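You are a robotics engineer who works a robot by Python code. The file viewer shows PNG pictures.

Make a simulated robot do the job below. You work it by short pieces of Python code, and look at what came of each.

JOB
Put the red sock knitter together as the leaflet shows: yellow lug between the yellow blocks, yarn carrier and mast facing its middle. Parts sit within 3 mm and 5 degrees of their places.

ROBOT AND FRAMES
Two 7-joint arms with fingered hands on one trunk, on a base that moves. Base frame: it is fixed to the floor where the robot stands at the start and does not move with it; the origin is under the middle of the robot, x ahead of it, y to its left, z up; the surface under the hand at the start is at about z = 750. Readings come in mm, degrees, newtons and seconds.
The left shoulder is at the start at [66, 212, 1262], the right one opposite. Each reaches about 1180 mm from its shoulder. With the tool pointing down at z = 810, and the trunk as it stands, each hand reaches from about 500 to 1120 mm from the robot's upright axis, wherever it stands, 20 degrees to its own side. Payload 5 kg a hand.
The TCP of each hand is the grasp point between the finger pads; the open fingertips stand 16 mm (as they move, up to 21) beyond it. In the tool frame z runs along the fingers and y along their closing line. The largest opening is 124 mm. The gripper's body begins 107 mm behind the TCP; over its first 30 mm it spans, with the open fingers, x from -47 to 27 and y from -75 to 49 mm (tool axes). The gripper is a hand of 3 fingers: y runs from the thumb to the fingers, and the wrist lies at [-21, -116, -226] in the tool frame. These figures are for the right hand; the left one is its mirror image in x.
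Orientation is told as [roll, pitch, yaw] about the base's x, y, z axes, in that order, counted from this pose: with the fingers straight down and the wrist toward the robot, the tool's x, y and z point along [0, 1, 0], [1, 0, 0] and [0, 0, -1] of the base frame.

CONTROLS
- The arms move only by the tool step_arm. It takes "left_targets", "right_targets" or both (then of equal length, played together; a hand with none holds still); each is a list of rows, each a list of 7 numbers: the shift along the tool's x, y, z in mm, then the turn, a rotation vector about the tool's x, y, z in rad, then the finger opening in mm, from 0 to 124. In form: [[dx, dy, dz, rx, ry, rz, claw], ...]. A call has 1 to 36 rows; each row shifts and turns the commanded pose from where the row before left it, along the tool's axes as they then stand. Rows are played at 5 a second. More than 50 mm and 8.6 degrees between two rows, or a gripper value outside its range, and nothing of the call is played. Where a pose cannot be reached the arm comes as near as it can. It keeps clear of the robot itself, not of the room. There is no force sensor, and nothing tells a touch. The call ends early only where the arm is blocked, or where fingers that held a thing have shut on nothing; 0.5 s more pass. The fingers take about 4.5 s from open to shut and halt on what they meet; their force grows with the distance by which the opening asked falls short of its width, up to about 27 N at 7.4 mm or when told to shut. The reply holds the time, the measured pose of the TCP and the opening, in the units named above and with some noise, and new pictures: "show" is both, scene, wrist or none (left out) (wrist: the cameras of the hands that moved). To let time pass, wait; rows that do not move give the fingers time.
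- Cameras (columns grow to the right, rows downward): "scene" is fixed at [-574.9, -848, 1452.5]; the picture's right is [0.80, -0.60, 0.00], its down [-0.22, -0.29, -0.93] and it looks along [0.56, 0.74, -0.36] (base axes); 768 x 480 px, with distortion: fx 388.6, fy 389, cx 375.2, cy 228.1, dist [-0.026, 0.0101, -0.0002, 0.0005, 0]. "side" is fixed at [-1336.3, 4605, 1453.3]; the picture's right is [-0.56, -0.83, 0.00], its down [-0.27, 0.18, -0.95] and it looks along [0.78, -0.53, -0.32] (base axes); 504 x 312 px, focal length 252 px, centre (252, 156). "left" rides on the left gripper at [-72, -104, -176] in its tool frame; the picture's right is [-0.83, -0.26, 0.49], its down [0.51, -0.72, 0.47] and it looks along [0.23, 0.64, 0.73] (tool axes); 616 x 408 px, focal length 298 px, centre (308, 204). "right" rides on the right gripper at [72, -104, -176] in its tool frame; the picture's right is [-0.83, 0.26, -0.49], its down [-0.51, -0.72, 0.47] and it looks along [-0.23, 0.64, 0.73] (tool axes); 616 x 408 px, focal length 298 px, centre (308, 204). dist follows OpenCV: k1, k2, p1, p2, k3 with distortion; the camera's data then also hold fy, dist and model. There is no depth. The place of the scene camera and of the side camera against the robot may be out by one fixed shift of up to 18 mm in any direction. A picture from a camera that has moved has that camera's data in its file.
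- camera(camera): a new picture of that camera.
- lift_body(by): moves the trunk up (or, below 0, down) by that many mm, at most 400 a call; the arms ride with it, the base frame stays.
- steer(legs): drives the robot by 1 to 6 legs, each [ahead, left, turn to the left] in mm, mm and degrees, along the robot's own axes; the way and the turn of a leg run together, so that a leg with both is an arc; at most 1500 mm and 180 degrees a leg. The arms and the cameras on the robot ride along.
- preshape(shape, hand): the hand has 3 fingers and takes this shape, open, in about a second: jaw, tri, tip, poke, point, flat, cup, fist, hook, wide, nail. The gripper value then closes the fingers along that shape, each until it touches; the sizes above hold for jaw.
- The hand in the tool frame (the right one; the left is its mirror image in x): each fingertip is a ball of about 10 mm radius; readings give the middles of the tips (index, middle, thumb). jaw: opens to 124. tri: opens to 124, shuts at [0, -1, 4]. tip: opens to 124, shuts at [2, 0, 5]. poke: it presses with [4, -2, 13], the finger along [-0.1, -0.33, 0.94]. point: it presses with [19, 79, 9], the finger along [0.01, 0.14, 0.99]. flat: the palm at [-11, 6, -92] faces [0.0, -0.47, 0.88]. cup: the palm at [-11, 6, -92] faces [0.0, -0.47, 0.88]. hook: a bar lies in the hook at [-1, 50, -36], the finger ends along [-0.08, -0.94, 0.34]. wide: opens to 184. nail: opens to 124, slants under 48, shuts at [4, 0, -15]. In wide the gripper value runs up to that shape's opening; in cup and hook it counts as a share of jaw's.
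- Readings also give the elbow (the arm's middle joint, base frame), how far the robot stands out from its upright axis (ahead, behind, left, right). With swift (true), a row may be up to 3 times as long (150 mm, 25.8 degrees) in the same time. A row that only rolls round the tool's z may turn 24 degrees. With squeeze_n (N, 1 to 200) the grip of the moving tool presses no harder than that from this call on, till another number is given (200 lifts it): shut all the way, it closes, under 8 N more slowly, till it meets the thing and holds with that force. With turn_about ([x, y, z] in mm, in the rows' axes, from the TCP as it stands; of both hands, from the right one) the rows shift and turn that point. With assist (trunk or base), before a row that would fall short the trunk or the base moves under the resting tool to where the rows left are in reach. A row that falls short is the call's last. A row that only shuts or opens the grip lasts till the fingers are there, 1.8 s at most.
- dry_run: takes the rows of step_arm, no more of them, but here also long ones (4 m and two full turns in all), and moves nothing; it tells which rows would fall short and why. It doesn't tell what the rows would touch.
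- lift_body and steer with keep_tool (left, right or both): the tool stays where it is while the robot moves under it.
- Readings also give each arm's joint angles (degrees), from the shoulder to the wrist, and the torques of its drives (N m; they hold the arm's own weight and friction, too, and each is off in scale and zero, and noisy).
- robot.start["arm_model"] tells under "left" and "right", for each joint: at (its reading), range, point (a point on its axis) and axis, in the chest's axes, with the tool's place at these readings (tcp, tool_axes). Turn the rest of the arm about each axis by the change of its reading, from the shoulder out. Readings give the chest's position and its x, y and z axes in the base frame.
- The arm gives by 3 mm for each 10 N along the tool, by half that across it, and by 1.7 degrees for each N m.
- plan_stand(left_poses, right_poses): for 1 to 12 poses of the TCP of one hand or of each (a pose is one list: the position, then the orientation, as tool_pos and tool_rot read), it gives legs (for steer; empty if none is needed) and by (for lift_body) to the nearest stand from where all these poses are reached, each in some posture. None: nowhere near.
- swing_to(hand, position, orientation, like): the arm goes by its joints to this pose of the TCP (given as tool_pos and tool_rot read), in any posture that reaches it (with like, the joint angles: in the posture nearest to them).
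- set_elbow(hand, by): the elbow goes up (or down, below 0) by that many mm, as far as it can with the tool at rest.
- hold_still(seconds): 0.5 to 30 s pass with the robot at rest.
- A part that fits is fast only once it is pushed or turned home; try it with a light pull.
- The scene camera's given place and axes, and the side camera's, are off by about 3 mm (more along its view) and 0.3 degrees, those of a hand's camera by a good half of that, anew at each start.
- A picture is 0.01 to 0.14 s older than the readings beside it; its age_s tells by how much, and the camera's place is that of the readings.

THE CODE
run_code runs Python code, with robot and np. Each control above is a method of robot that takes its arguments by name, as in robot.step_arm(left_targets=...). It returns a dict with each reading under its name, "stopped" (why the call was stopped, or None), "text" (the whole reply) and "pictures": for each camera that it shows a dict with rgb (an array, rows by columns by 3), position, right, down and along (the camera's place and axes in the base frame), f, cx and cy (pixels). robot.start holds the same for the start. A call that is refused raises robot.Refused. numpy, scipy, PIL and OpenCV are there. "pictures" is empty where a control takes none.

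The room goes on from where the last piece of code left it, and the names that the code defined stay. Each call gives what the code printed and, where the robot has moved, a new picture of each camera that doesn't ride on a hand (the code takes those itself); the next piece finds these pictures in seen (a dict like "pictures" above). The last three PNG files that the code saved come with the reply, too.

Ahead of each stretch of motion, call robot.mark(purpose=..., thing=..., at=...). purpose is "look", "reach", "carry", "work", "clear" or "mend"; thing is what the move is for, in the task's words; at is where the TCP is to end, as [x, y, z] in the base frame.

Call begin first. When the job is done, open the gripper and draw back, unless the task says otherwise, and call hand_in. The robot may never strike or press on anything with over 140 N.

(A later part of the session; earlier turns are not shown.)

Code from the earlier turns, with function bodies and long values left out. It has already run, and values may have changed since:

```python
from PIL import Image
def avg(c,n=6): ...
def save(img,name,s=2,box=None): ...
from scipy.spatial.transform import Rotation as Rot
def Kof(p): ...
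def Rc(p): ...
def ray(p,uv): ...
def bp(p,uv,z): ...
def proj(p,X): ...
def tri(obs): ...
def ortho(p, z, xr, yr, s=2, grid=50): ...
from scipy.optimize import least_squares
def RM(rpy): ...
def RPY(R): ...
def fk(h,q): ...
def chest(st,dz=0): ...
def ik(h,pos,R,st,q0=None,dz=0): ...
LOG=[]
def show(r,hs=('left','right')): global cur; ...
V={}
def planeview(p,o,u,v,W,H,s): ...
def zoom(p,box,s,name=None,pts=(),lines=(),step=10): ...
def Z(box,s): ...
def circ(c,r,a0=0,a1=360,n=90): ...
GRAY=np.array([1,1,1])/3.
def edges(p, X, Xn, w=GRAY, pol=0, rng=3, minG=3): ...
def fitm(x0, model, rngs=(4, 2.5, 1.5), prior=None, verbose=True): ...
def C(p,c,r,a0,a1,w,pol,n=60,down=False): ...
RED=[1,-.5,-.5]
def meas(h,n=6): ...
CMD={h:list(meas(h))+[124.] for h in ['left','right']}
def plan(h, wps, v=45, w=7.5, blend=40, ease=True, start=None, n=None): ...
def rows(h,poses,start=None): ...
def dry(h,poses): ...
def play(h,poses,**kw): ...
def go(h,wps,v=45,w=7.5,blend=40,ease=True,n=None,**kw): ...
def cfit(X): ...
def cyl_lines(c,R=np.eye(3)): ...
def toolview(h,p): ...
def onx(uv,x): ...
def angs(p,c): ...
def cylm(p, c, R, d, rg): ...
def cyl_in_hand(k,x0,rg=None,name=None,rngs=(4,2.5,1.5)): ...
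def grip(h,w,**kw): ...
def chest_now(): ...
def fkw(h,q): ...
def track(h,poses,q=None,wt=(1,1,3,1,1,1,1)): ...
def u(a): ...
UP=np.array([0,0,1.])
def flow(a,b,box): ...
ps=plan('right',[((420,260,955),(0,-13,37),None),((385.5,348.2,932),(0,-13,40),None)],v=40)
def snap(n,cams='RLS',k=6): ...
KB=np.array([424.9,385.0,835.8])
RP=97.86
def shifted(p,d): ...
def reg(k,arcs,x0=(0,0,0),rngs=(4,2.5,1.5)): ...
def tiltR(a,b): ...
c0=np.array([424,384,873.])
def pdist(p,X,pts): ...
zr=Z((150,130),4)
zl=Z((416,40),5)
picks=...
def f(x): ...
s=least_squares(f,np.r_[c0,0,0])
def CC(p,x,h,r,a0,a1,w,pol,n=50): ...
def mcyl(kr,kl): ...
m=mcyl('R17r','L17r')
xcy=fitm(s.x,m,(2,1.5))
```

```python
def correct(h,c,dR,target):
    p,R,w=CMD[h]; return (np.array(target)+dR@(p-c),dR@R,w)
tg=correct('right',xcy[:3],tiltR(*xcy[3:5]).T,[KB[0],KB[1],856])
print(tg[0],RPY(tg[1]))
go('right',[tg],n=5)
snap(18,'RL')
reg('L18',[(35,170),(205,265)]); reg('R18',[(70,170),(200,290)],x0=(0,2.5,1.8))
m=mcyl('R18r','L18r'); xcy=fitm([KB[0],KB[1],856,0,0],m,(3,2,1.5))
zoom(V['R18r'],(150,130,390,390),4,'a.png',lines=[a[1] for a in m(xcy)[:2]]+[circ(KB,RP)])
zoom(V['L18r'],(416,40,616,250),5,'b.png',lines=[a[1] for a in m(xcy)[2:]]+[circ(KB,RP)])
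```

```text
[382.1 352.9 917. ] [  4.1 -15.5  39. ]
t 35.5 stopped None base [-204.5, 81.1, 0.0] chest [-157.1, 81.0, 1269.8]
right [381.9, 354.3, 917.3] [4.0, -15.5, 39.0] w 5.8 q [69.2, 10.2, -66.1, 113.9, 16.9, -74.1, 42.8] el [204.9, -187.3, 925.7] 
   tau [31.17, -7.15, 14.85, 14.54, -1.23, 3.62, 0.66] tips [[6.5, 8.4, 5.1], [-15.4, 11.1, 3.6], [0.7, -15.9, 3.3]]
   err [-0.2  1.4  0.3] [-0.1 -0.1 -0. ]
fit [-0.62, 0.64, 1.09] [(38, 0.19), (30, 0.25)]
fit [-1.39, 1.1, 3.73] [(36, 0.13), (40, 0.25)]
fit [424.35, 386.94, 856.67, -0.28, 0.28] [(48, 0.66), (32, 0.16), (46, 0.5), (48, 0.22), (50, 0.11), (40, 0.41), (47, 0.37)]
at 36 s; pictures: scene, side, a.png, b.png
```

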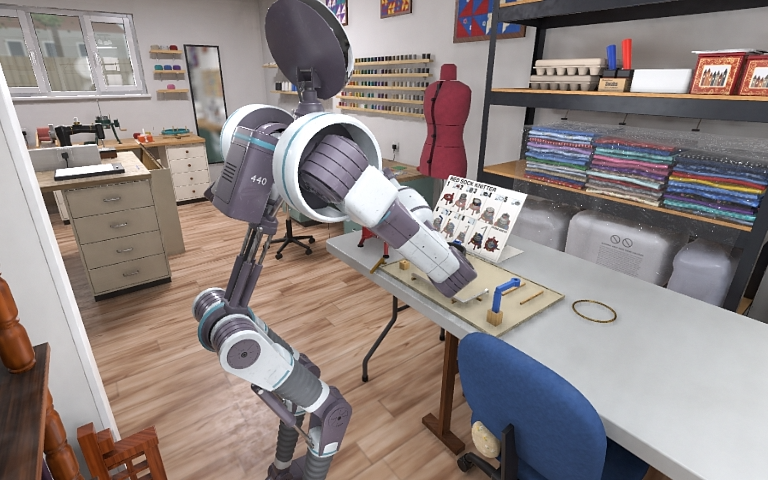

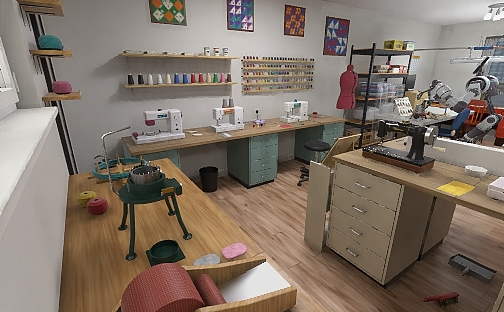

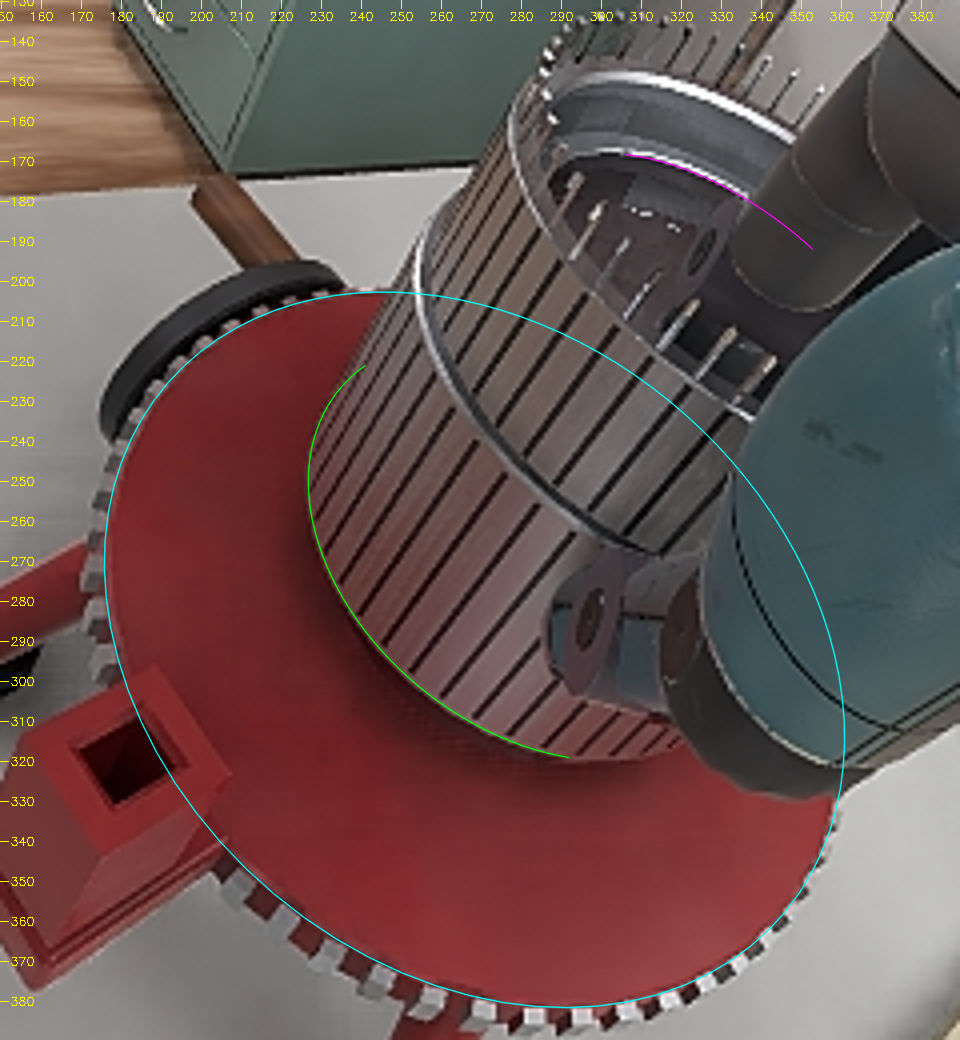

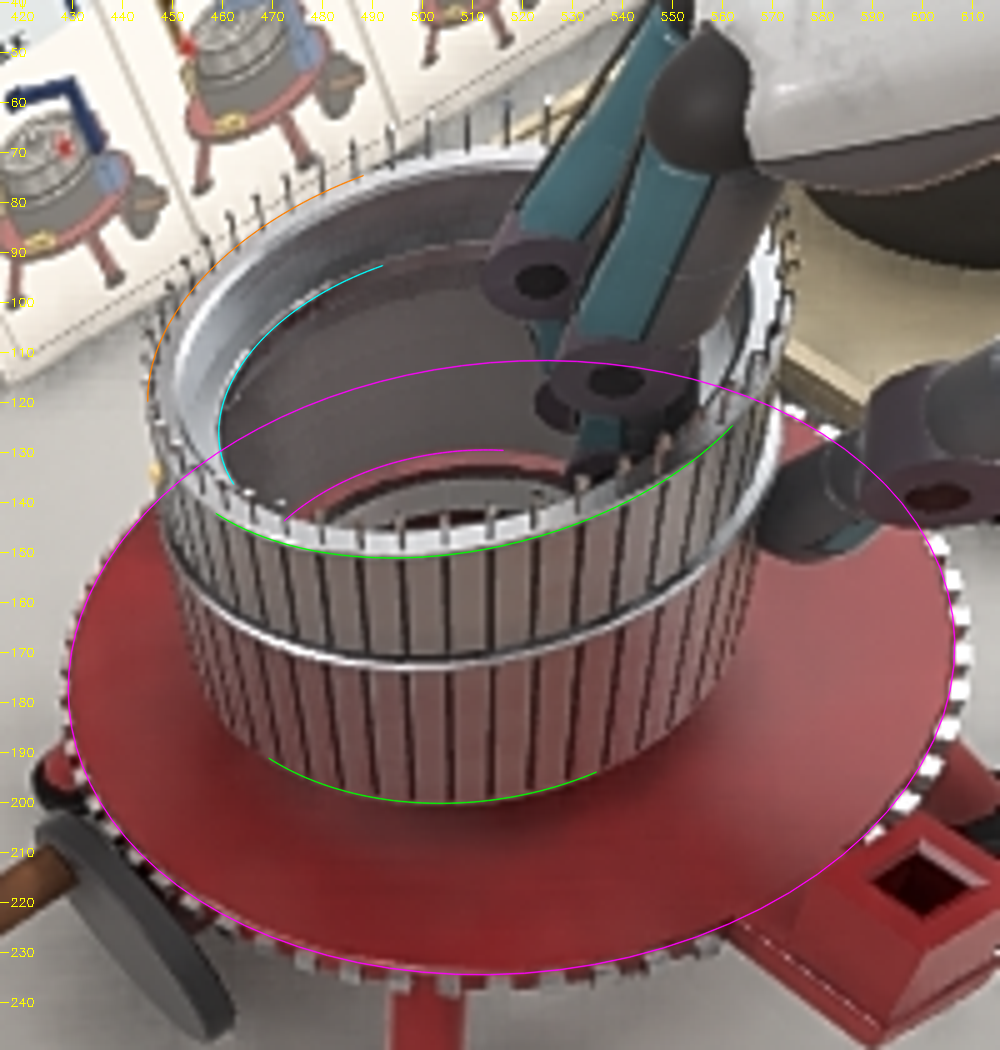

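```python
p=CMD['right'][0]+[0.5,-1.7,0]
R_=CMD['right'][1]
play('right',[(p-UP*d,R_,0.) for d in [1.5,4,7,11,15,18.5,21]])
snap(19,'RL')
reg('L19',[(35,170),(205,265)]); reg('R19',[(70,170),(200,280)],x0=(0,2,2.5))
m=mcyl('R19r','L19r'); m2=lambda x:[a for i,a in enumerate(m(x)) if i!=3]; xcy=fitm([KB[0],KB[1],837,0,0],m2,(3,2,1.5))
zoom(V['R19r'],(150,130,390,390),4,'a.png',lines=[a[1] for a in m(xcy)[:2]]+[circ(KB,RP)])
zoom(V['L19r'],(416,40,616,250),5,'b.png',lines=[a[1] for a in m(xcy)[2:]]+[circ(KB,RP)])
```

```text
t 37.2 stopped None base [-204.5, 81.1, 0.0] chest [-156.3, 78.9, 1270.9]
right [381.4, 351.1, 898.3] [4.1, -15.7, 39.1] w 5.9 q [67.7, 10.9, -66.6, 113.3, 15.6, -72.1, 42.6] el [195.5, -189.2, 923.8] 
   tau [29.38, -5.1, 15.32, 13.46, -0.56, 2.75, 0.57] tips [[6.5, 8.4, 5.1], [-15.4, 11.1, 3.6], [0.7, -15.9, 3.3]]
   err [-1.2 -0.1  2.3] [ 0.1 -0.2  0.1]
fit [-1.45, 0.54, -1.12] [(38, 0.17), (28, 0.25)]
fit [-1.25, 1.81, 2.95] [(37, 0.25), (38, 0.23)]
fit [424.82, 384.94, 838.43, 0.25, -0.05] [(44, 0.65), (32, 0.16), (46, 0.26), (40, 0.12), (43, 0.59), (47, 0.25)]
at 37 s; pictures: scene, side, a.png, b.png
```

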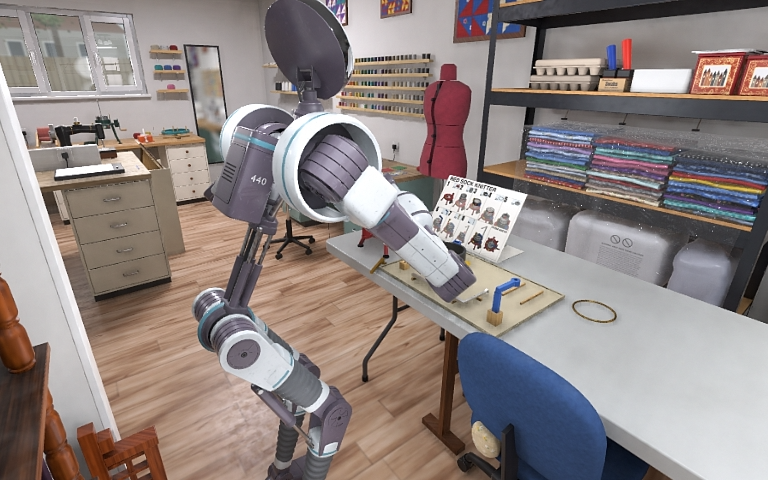

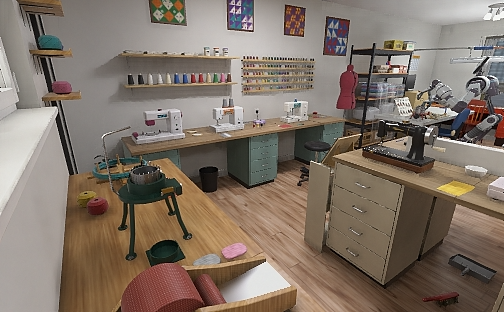

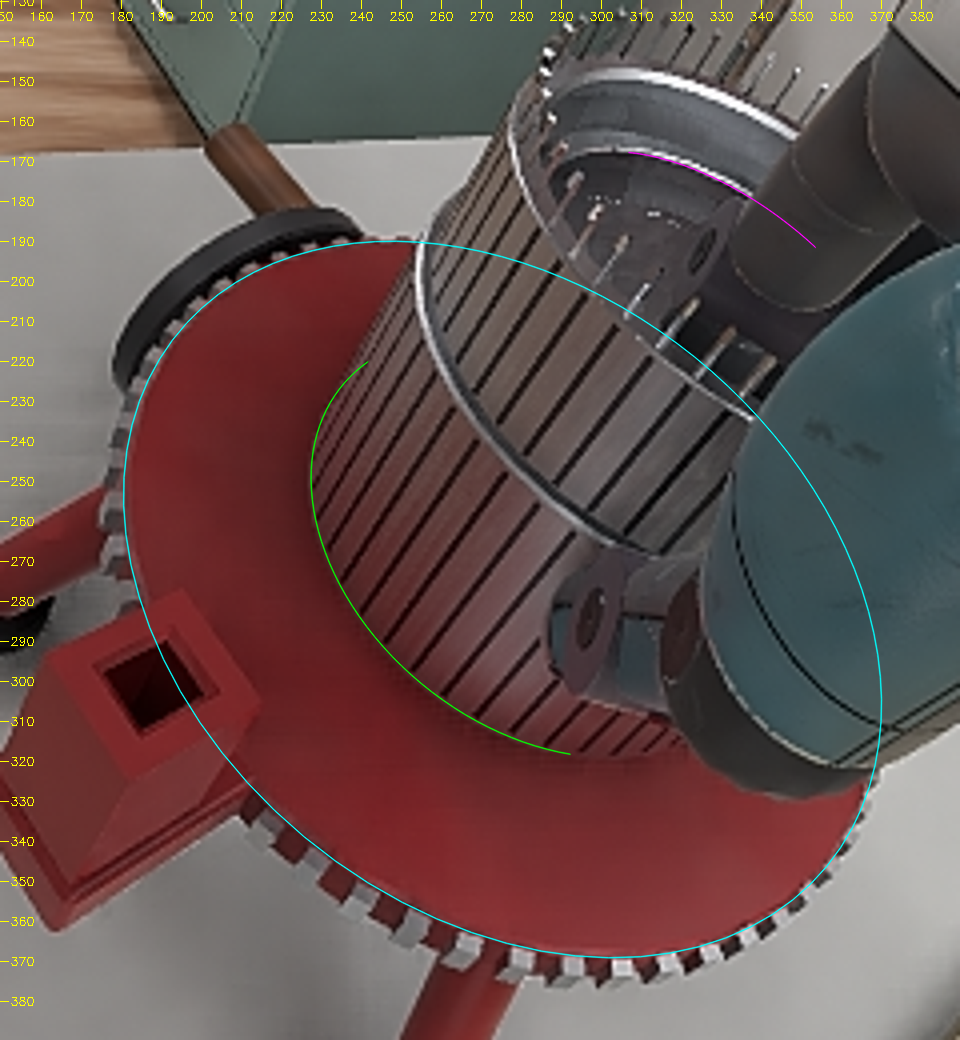

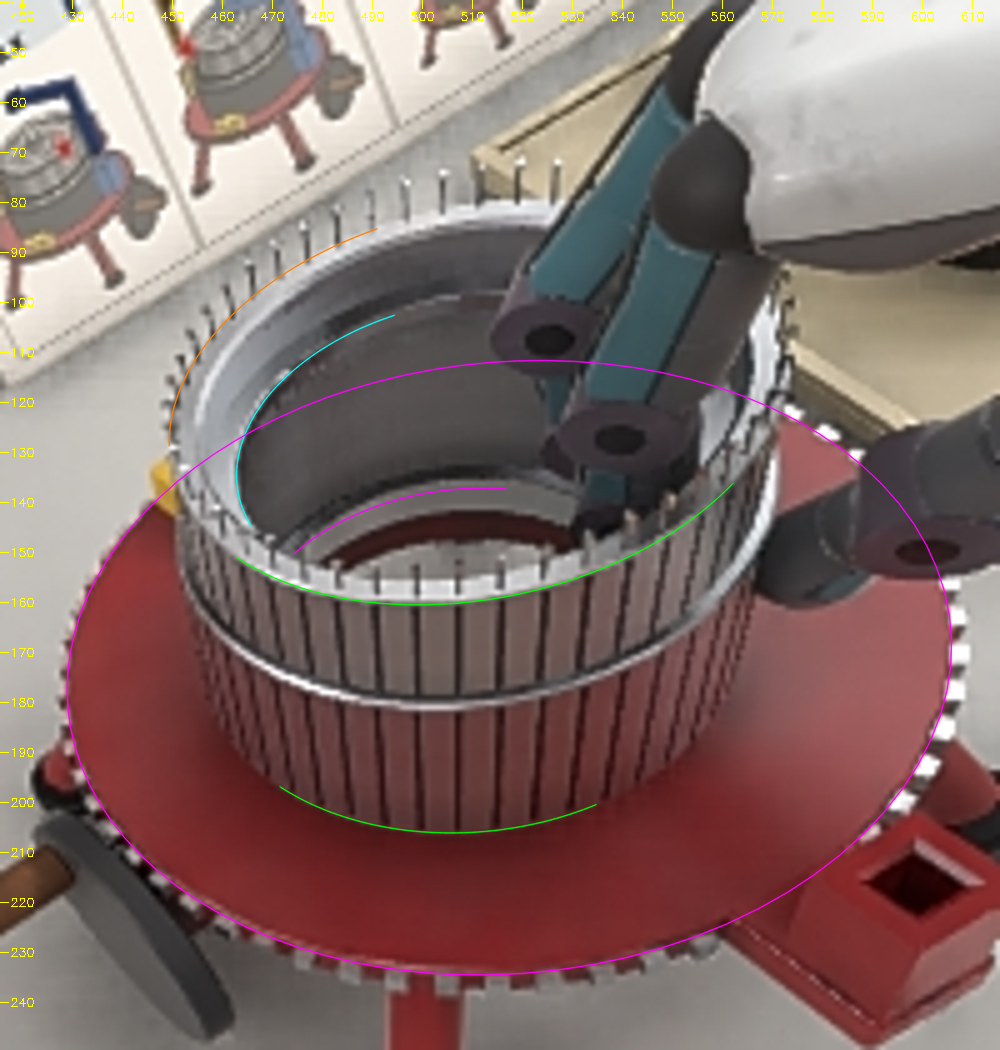

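```python
robot.mark(purpose='work',thing='needle cylinder (press home)',at=(CMD['right'][0]-4*UP).tolist())
go('right',[(CMD['right'][0]-4*UP,None,None)],n=2)
snap(20,'RL')
reg('L20',[(35,170),(205,265)]); reg('R20',[(70,170),(200,280)],x0=(0,2,2.5))
m=mcyl('R20r','L20r'); xcy=fitm([KB[0],KB[1],837,0,0],m2,(3,2,1.5))
print(flow('L19','L20',(450,130,530,215)),flow('L19','L20',(500,200,616,260)),flow('R19','R20',(245,190,310,270)),flow('R19','R20',(150,260,230,370)))
```

```text
t 37.8 stopped None base [-204.5, 81.0, 0.0] chest [-156.8, 78.4, 1271.0]
right [381.5, 351.2, 898.0] [4.1, -15.7, 39.1] w 6.0 q [67.7, 10.9, -66.6, 113.2, 15.6, -71.9, 42.6] el [193.1, -190.1, 919.5] 
   tau [24.59, -2.64, 10.74, 10.3, -0.09, 2.17, 0.53] tips [[6.5, 8.4, 5.1], [-15.4, 11.1, 3.6], [0.7, -15.9, 3.3]]
   err [-1.1  0.   6. ] [ 0.1 -0.2  0.1]
fit [-1.38, 0.54, -1.27] [(38, 0.15), (27, 0.25)]
fit [-1.26, 1.79, 2.99] [(37, 0.25), (38, 0.23)]
fit [424.9, 384.87, 838.41, 0.24, -0.03] [(45, 0.75), (33, 0.12), (46, 0.25), (41, 0.16), (37, 0.48), (42, 0.28)]
((-0.516176692967683, 0.10008278741848642), 0.8765125785971278) ((-0.28300599542850335, 0.1562468128794947), 1.0069969928060787) ((-0.047745166014927065, -0.08953666759318679), 0.9704845358240288) ((0.10432948027832367, 0.029369153534183567), 0.9935251144947157)
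at 38 s; pictures: scene, side
```

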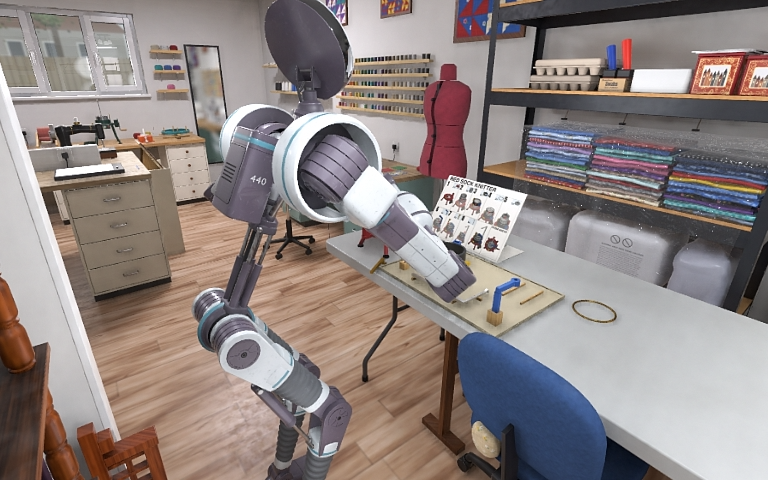

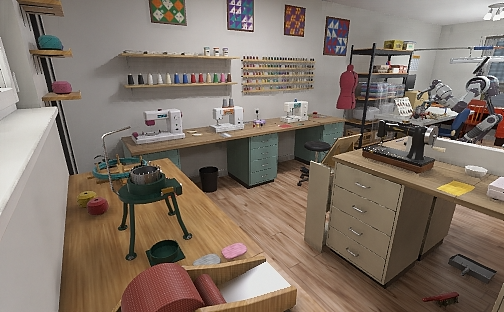

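```python
def m(x): return [C(V['L1'],(424.67,385.07,x[0]),43.08,-90,20,RED,-1)]
fitm([837],m,(2,1.5))
zoom(V['R16'],(0,140,200,310),7,'a.png')
zoom(V['R1'],(95,295,255,408),7,'b.png')
zoom(V['L1'],(545,0,616,100),8,'c.png')
```

```text
fit [837.53] [(60, 0.13)]
at 38 s; pictures: a.png, b.png, c.png
```

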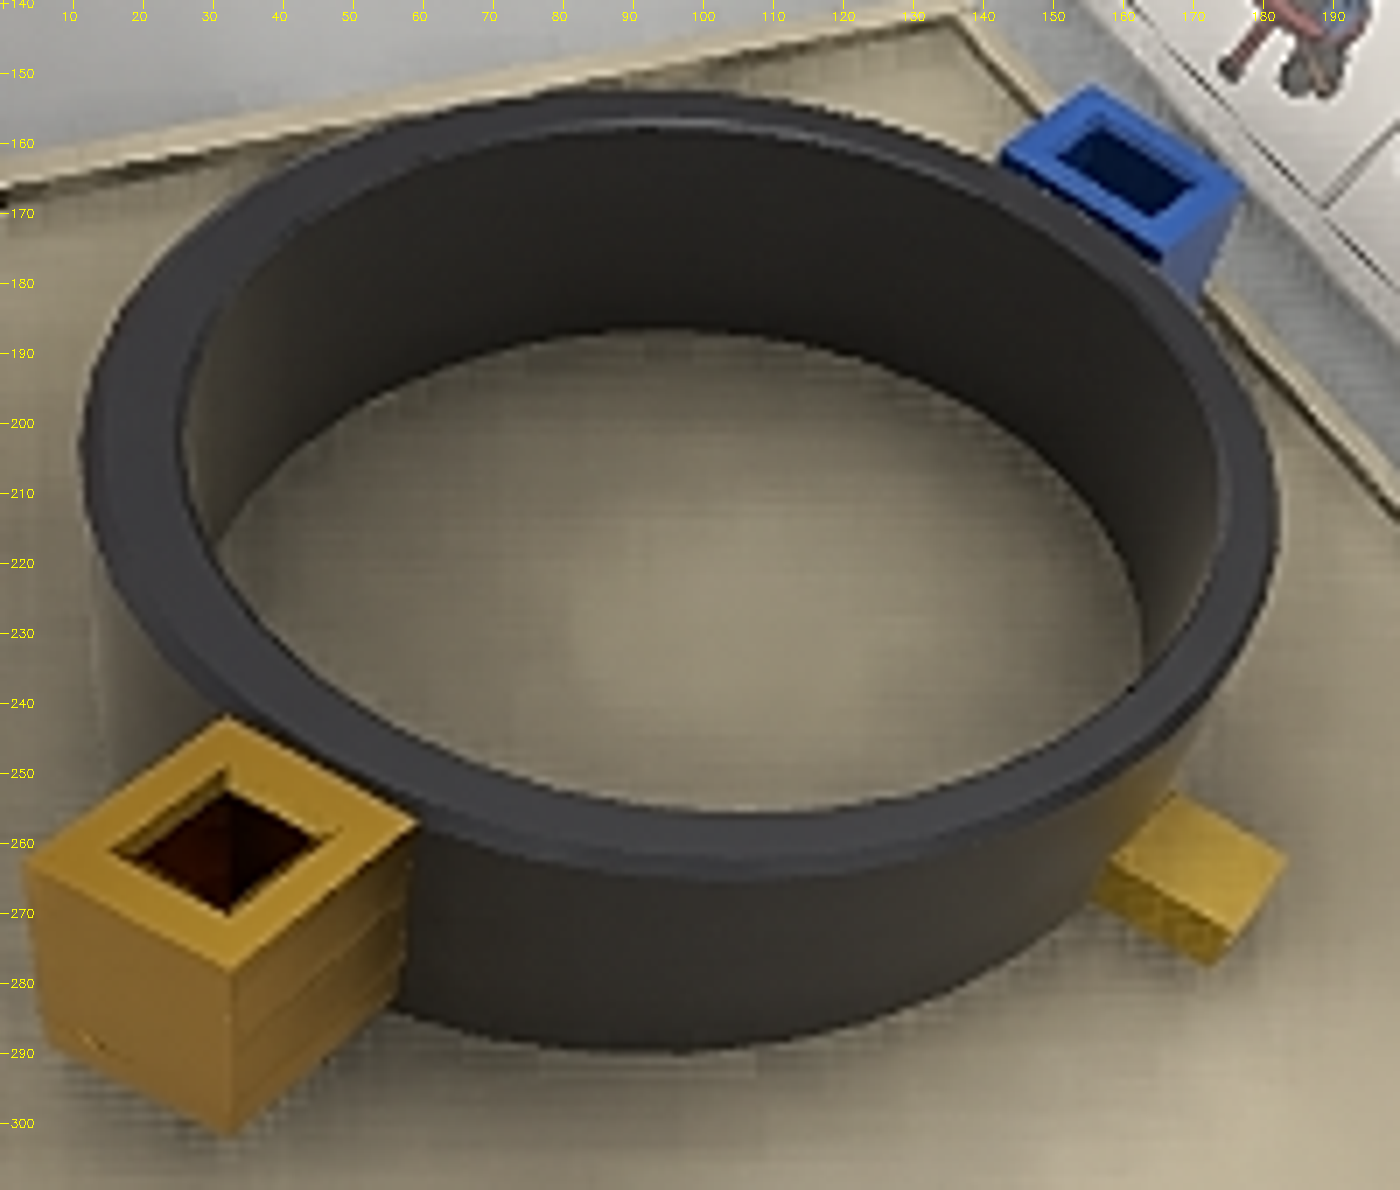

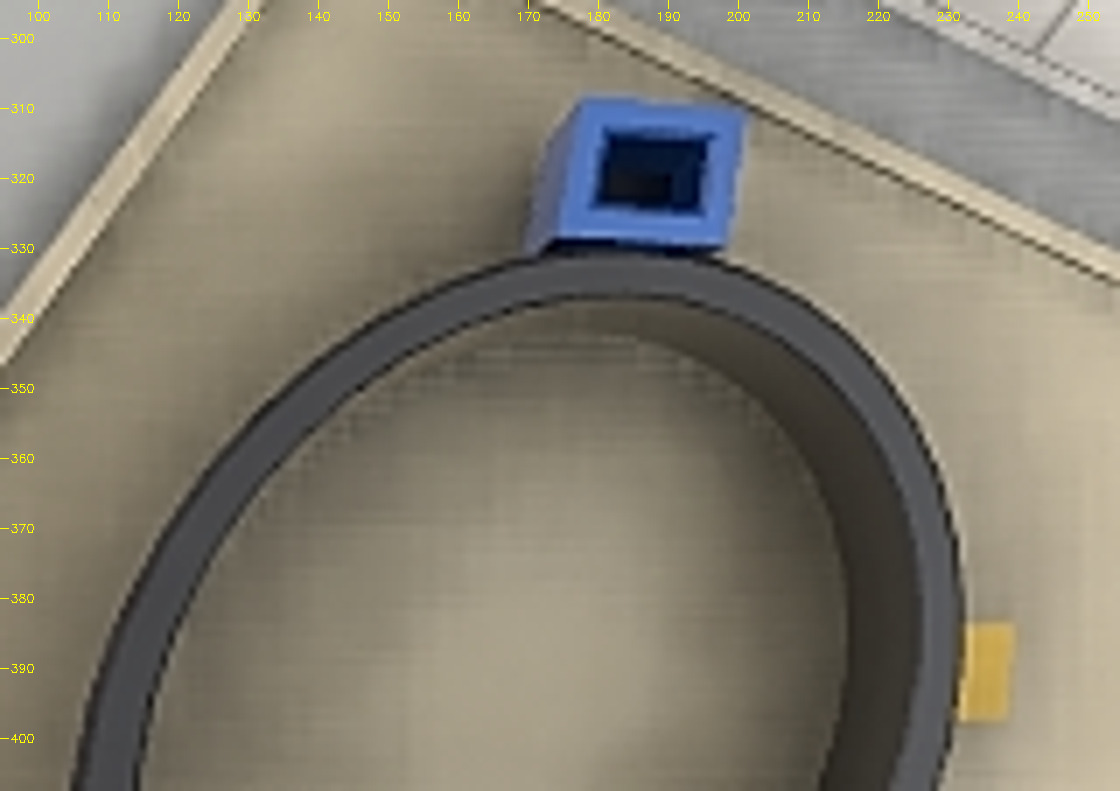

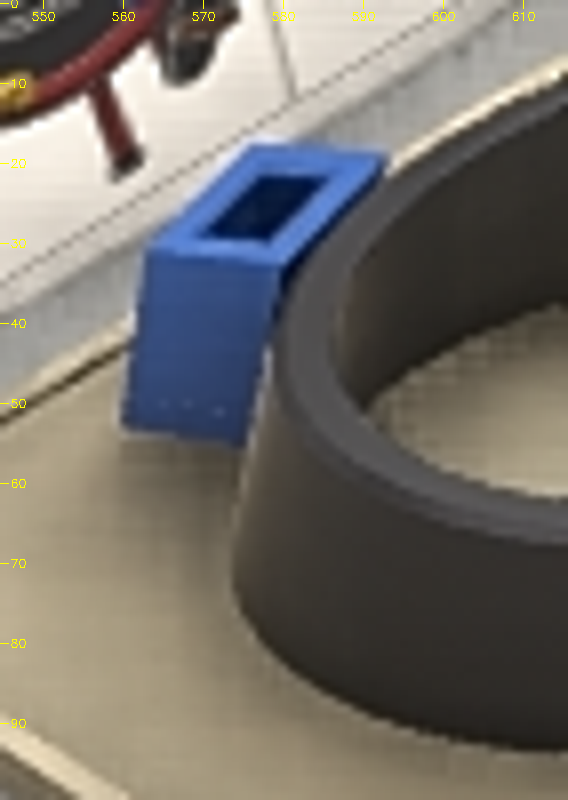

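```python
za=Z((0,140),7);zb=Z((95,295),7);zc=Z((545,0),8)
blue=[((1092,84),(580,98),(253,143)),((1245,183),(749,104),(388,154)),((1163,250),(729,247),(283,263)),((1001,149),(551,237),(148,251))]
# R16 corners vs R1 corners
BL=[]
for a,b in [((1092,84),(580,98)),((1245,183),(749,104)),((1163,250),(729,247)),((1001,149),(551,237))]:
    X,e=tri([(V['R16'],za(*a)),(V['R1'],zb(*b))]); BL.append(X); print('blue',X,e)
for a,b in [((1288,860),(1015,623)),((1232,934),(1007,721))]:
    print('lug',tri([(V['R16'],za(*a)),(V['R1'],zb(*b))]))
pk=[('R16','ib',[za(*a) for a in [(222,540),(330,420),(480,352),(660,328),(850,355),(1020,440),(1125,570),(1140,660)]]),
('R16','ob',[za(*a) for a in [(400,1010),(530,1042),(660,1052),(800,1038),(930,998),(1060,920)]]),
('R16','to',[za(*a) for a in [(80,450),(130,280),(300,155),(500,100),(660,90),(850,112),(1230,350),(1280,520)]]),
('R16','ti',[za(*a) for a in [(184,440),(235,600),(350,715),(520,788),(720,812),(900,797),(1050,750)]]),
('R1','to',[zb(*a) for a in [(75,770),(130,590),(260,410),(420,295),(800,305),(900,420),(962,600),(945,770)]]),
('R1','ib',[zb(*a) for a in [(640,335),(750,385),(820,490),(848,620),(825,770)]])]
def f(x):
    d=dict(ib=(x[2],x[4]),ob=(x[2],x[5]),to=(x[3],x[6]),ti=(x[3],x[4]+0.3))
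    return np.concatenate([pdist(V[k],circ((x[0],x[1],d[n][0]),d[n][1],n=180),pt) for k,n,pt in pk])
s=least_squares(f,[525,115,754,808,62,72,72]);print(s.x,abs(s.fun).mean()); SH=s.x
zt=np.mean(BL,0)[2]
def pol(X,c=SH): X=np.atleast_2d(X); return np.c_[np.hypot(X[:,0]-c[0],X[:,1]-c[1]),np.degrees(np.arctan2(X[:,1]-c[1],X[:,0]-c[0])),X[:,2]]
print('blue',pol(np.mean(BL,0)))
for zz in [zt-3,zt,zt+3]:
    B=bp(V['R16'],[za(*a) for a in [(228,714),(418,822),(232,970),(20,862)]],zz); print('brass',zz,pol(B.mean(0)),np.linalg.norm(B-np.roll(B,1,0),axis=1))
B=bp(V['R16'],[za(*a) for a in [(228,765),(341,829),(229,915),(108,851)]],zt); print('brass hole',np.linalg.norm(B-np.roll(B,1,0),axis=1))
B=bp(V['R1'],[zb(*a) for a in [(603,127),(717,131),(703,215),(590,209)]],zt); print('blue hole',np.linalg.norm(B-np.roll(B,1,0),axis=1))
Image.fromarray(np.hstack([ortho(V['L0'],849.5,(480,530),(365,430),10,10),ortho(V['L1'],849.5,(480,530),(365,430),10,10)])).save('a.png')
Image.fromarray(np.hstack([ortho(V['L0'],837.5,(480,530),(365,430),10,10),ortho(V['L1'],837.5,(480,530),(365,430),10,10)])).save('b.png')
zl=Z((416,100),7); zr=Z((150,130),4)
MS=[]
for a,b in [((1280,716),(231,772)),((1141,802),(157,664)),((1283,899),(15,735))]:
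    X,e=tri([(V['L1'],zl(*a)),(V['R18r'],zr(*b))]); MS.append(X);print('mast socket',X,e)
print(pol((MS[0]+MS[2])/2,KB))
```

```text
blue [613.8 156.8 810.1] [array([-0.9, -0.1]), array([ 0.7, -0.4])]
blue [625.1 128.2 809.5] [array([-0.1, -0. ]), array([ 0.1, -0.1])]
blue [600.3 119.1 811.2] [array([-0.4, -0. ]), array([ 0.3, -0.2])]
blue [590.6 148.7 809.6] [array([-1.1, -0.1]), array([ 0.9, -0.5])]
lug (array([567. ,  27.7, 772. ]), [array([-0.2,  0. ]), array([ 0.1, -0.1])])
lug (array([551.2,  22.3, 772.8]), [array([-0.5,  0. ]), array([ 0.3, -0.2])])
[529.7 110.9 761.5 807.8  60.2  70.1  69.3] 0.4668408130484644
blue [[ 82.4  19.4 810.1]]
brass 807.0799381541424 [[  79.1 -161.1  807.1]] [23.5 23.3 22.8 23. ]
brass 810.0799381541424 [[  80.4 -160.2  810.1]] [23.3 23.1 22.6 22.7]
brass 813.0799381541424 [[  81.6 -159.4  813.1]] [23.  22.8 22.3 22.5]
brass hole [13.5 13.5 13.3 13.4]
blue hole [14.7 21.  15.4 20.4]
mast socket [319.7 361.3 871.8] [array([-0.3, -0.6]), array([-1. ,  0.4])]
mast socket [317.1 383.2 872.2] [array([-0.3, -0.6]), array([-1. ,  0.4])]
mast socket [295.  380.8 872.2] [array([0.7, 0.9]), array([ 1.7, -0.7])]
[[ 118.4 -173.2  872. ]]
at 38 s; pictures: a.png, b.png
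```

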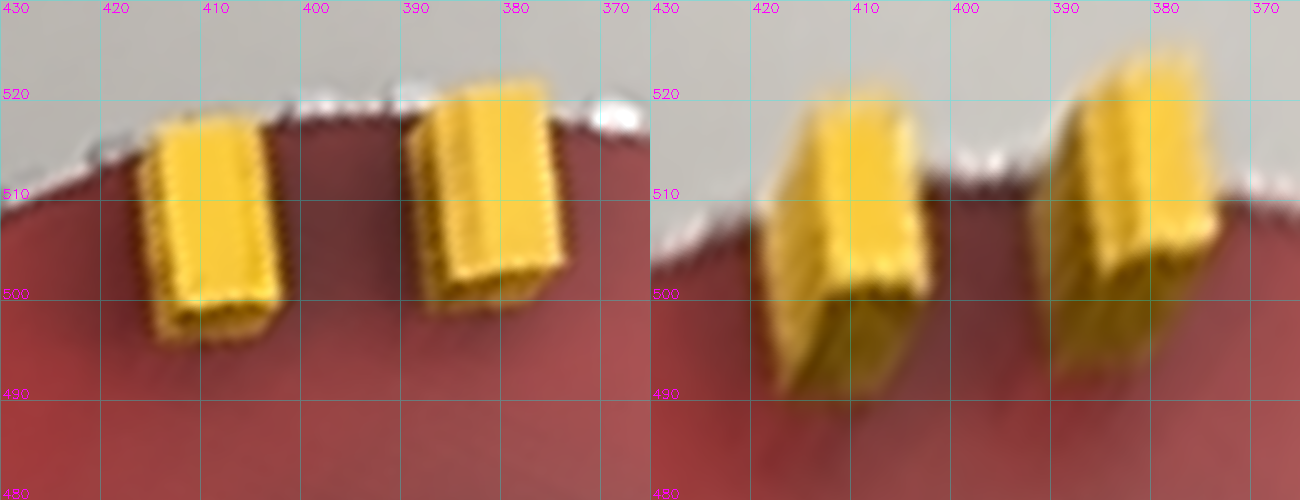

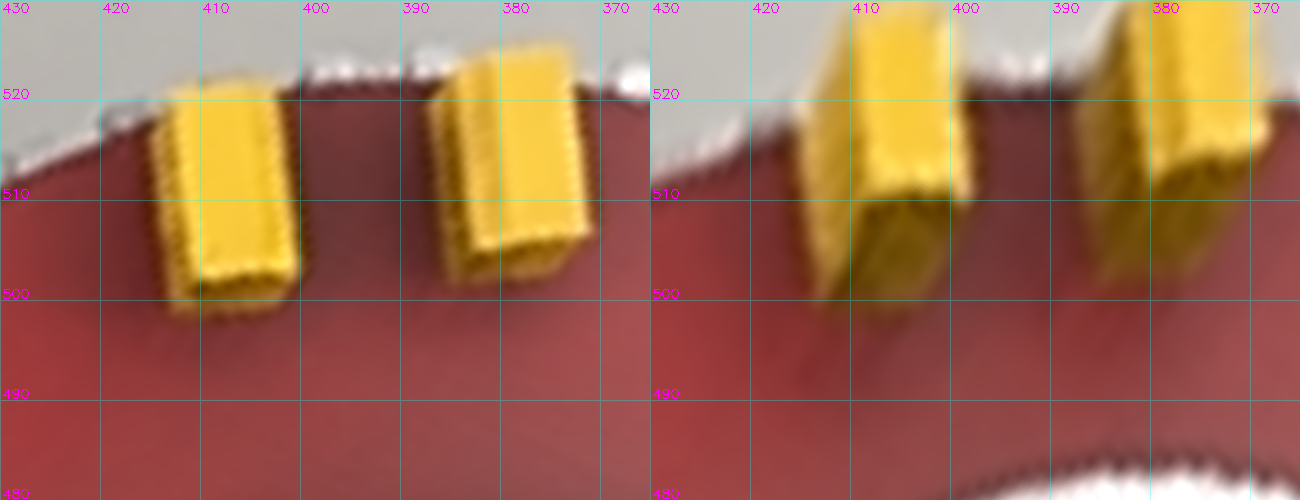

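```python
p0=CMD['right'][0]+5*UP
robot.mark(purpose='clear',thing='needle cylinder',at=(p0+85*UP).tolist())
play('right',[(p0,CMD['right'][1],40.),(p0,CMD['right'][1],42.)])
snap(21,'RL',4)
print(flow('L20','L21',(450,130,530,215)),flow('L20','L21',(500,200,616,260)))
```

```text
t 40.2 stopped None base [-204.5, 81.1, 0.0] chest [-156.2, 78.9, 1270.8]
right [383.0, 351.8, 897.3] [4.3, -15.8, 39.1] w 42.8 q [67.6, 11.0, -66.5, 113.2, 15.6, -71.8, 42.4] el [194.2, -190.1, 919.5] 
   tau [28.94, -2.38, 13.16, 11.47, -0.18, 2.08, 0.4] tips [[7.8, 29.8, 5.3], [-16.7, 31.2, 5.0], [-0.1, -32.3, 2.6]]
   err [0.4 0.6 0.3] [ 0.3 -0.1  0.2]
((0.7497745052679292, -0.1318133004263089), 0.7317669218676996) ((0.5414028983775765, 0.1711208054302702), 0.9824603557670261)
at 40 s; pictures: scene, side
```

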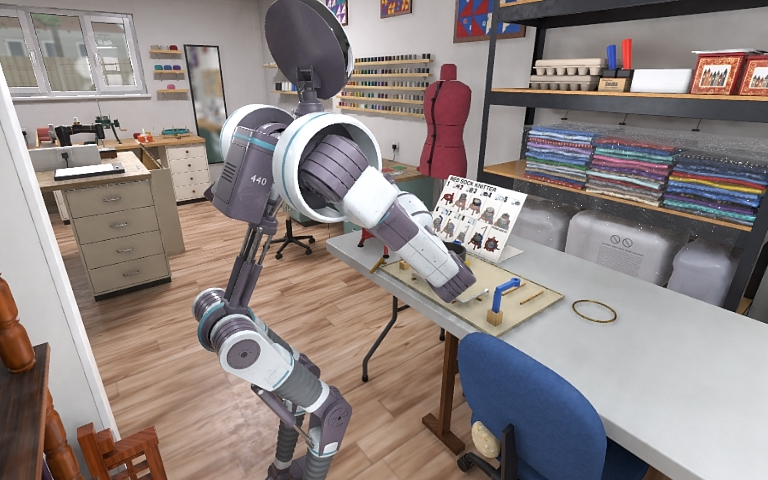

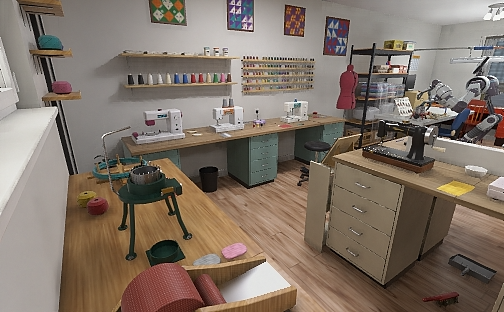

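```python
sc=np.array([SH[0],SH[1],0]); o=(0,-14,19.4)
G=sc-76.5*u(19.4)+1.5*u(109.4)+797*UP; print(G)
ps=plan('right',[(p0+88*UP,None,42),((410,270,985),(2,-15,32),55),(G+70*UP,o,62)],blend=25)
qs=track('right',ps+plan('right',[(G,None,None)],start=ps[-1]),wt=(1,1,6,1,1,1,1))
for q in qs[::2]+[qs[-1]]: print(q,fkw('right',q)[2][3],fkw('right',q)[0])
dry('right',ps)
```

```text
[457.   86.9 797. ]
[ 69.   10.7 -66.4 113.8  16.8 -73.4  43. ] [ 201.9 -189.7  928.6] [382.6 351.2 911.7]
[ 76.6  10.7 -66.1 116.7  22.5 -78.8  46.5] [ 242.8 -189.   976.1] [384.2 346.4 980.1]
[ 78.3  18.3 -65.9 121.   22.4 -81.5  51. ] [ 242.2 -252.3  995.2] [410.1 268.4 981.6]
[ 74.7  26.4 -65.8 122.8  19.4 -78.4  52.8] [ 208.2 -316.2  985.5] [429.1 195.5 937. ]
[ 71.1  33.9 -65.8 122.7  16.4 -73.9  55. ] [ 170.1 -372.8  983.8] [447.7 123.1 890.3]
[ 69.4  37.4 -65.7 121.9  15.  -71.3  56.3] [ 151.2 -397.3  985.7] [457.   86.9 867. ]
[ 66.2  36.9 -65.8 119.7  11.8 -68.4  56. ] [ 136.4 -394.2  968.2] [457.   86.9 832. ]
[ 63.2  36.4 -65.9 117.1   8.9 -65.4  56. ] [ 122.4 -390.1  952.2] [457.   86.9 797. ]
[ 63.2  36.4 -65.9 117.1   8.9 -65.4  56. ] [ 122.4 -390.1  952.2] [457.   86.9 797. ]
dry 11 every row is in reach
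right fingertips at the last pose, as now bent (base frame): [[482.0, 105.0, 870.0], [491.0, 82.0, 870.0], [428.0, 77.0, 856.0]]
at 40 s; pictures: scene, side
```

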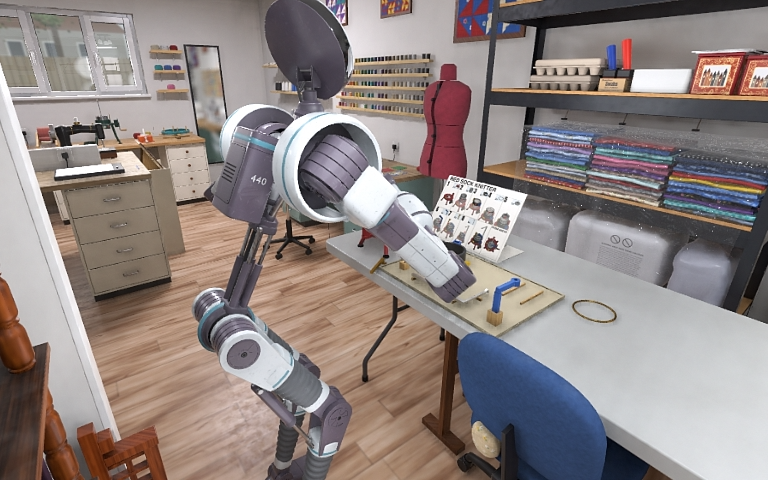

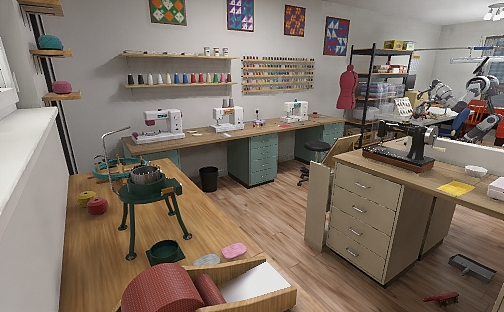

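```python
robot.mark(purpose='reach',thing='cam shell (black ring with yellow lug)',at=G.tolist())
play('right',ps)
snap(22)
def box(c,a,lr,lt,z): return np.array([np.r_[c[:2],z]+u(a)*i*lr/2+u(a+90)*j*lt/2 for i,j in [(1,1),(1,-1),(-1,-1),(-1,1),(1,1)]])
def shell_lines(c,R):
    L_=[circ((0,0,0),61),circ((0,0,0),70.5),circ((0,0,50),61),circ((0,0,50),69.5),box(82.4*u(90),90,26,31,52),box(80.4*u(270),90,23,23,52),box(82*u(0),0,22,16,13)]
    return [a@R.T+c for a in L_]
def RZ(a): return Rot.from_euler('z',a,degrees=True).as_matrix()
zoom(V['R22'],(150,130,390,390),4,'a.png',lines=shell_lines(sc+758*UP,RZ(-70.6)));save(V['R22']['rgb'],'b.png',2); zoom(V['L22'],(416,0,616,260),4,'c.png')
```

```text
STOPPED t: 42.8
left_tool_pos: [304.9, 612.9, 1064.0]
left_tool_rot: [-0.1, 0.0, 0.0]
left_width: 123.7
left_shape: jaw
left_fingertips: [[-10.1, 71.6, 3.3], [15.7, 71.6, 5.0], [-0.4, -71.8, 2.6]]
left_joint angles: [15.2, 56.6, 38.9, 127.3, 64.8, -93.5, 13.4]
left_joint torques: [12.84, 32.2, 12.24, 4.93, -0.08, 1.14, 0.11]
left_elbow: [-152.5, 702.7, 1019.7]
right_tool_pos: [449.7, 121.0, 889.5]
right_tool_rot: [0.4, -14.4, 22.1]
right_width: 60.5
right_shape: jaw
right_fingertips: [[9.1, 39.9, 4.3], [-14.9, 39.5, 5.1], [0.1, -41.3, 3.3]]
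right_joint angles: [63.5, 31.0, -57.3, 122.7, 14.8, -75.4, 47.4]
right_joint torques: [23.51, 8.59, 13.37, 12.01, -0.5, 1.77, 0.59]
right_elbow: [142.8, -353.7, 939.5]
right joints allow a turn about the tool's z of: [100.0, -240.0]
trunk travel left (down, up): [-456.0, 108.0]
robot x, y, heading: [-204.4, 81.2, 0.0]
stands out: [730.0, 260.0, 711.0, 522.0]
chest position: [-157.7, 79.8, 1271.9]
chest axes: [[0.9054, 0.0, -0.4245], [-0.0003, 1.0, -0.0008], [0.4245, 0.0008, 0.9054]]
stopped in row 11 (right hand): the arm was blocked; the commanded pose is now the measured one
t 42.8 stopped stopped in row 11 (right hand): the arm was blocked; the commanded pose is now the measured one base [-204.4, 81.2, 0.0] chest [-157.7, 79.8, 1271.9]
right [449.7, 121.0, 889.5] [0.4, -14.4, 22.1] w 60.5 q [63.5, 31.0, -57.3, 122.7, 14.8, -75.4, 47.4] el [142.8, -353.7, 939.5] 
   tau [23.51, 8.59, 13.37, 12.01, -0.5, 1.77, 0.59] tips [[9.1, 39.9, 4.3], [-14.9, 39.5, 5.1], [0.1, -41.3, 3.3]]
   err [-7.3 34.1 22.5] [ 0.5 -0.2  2.8]
at 43 s; pictures: scene, side, a.png, b.png, c.png
```

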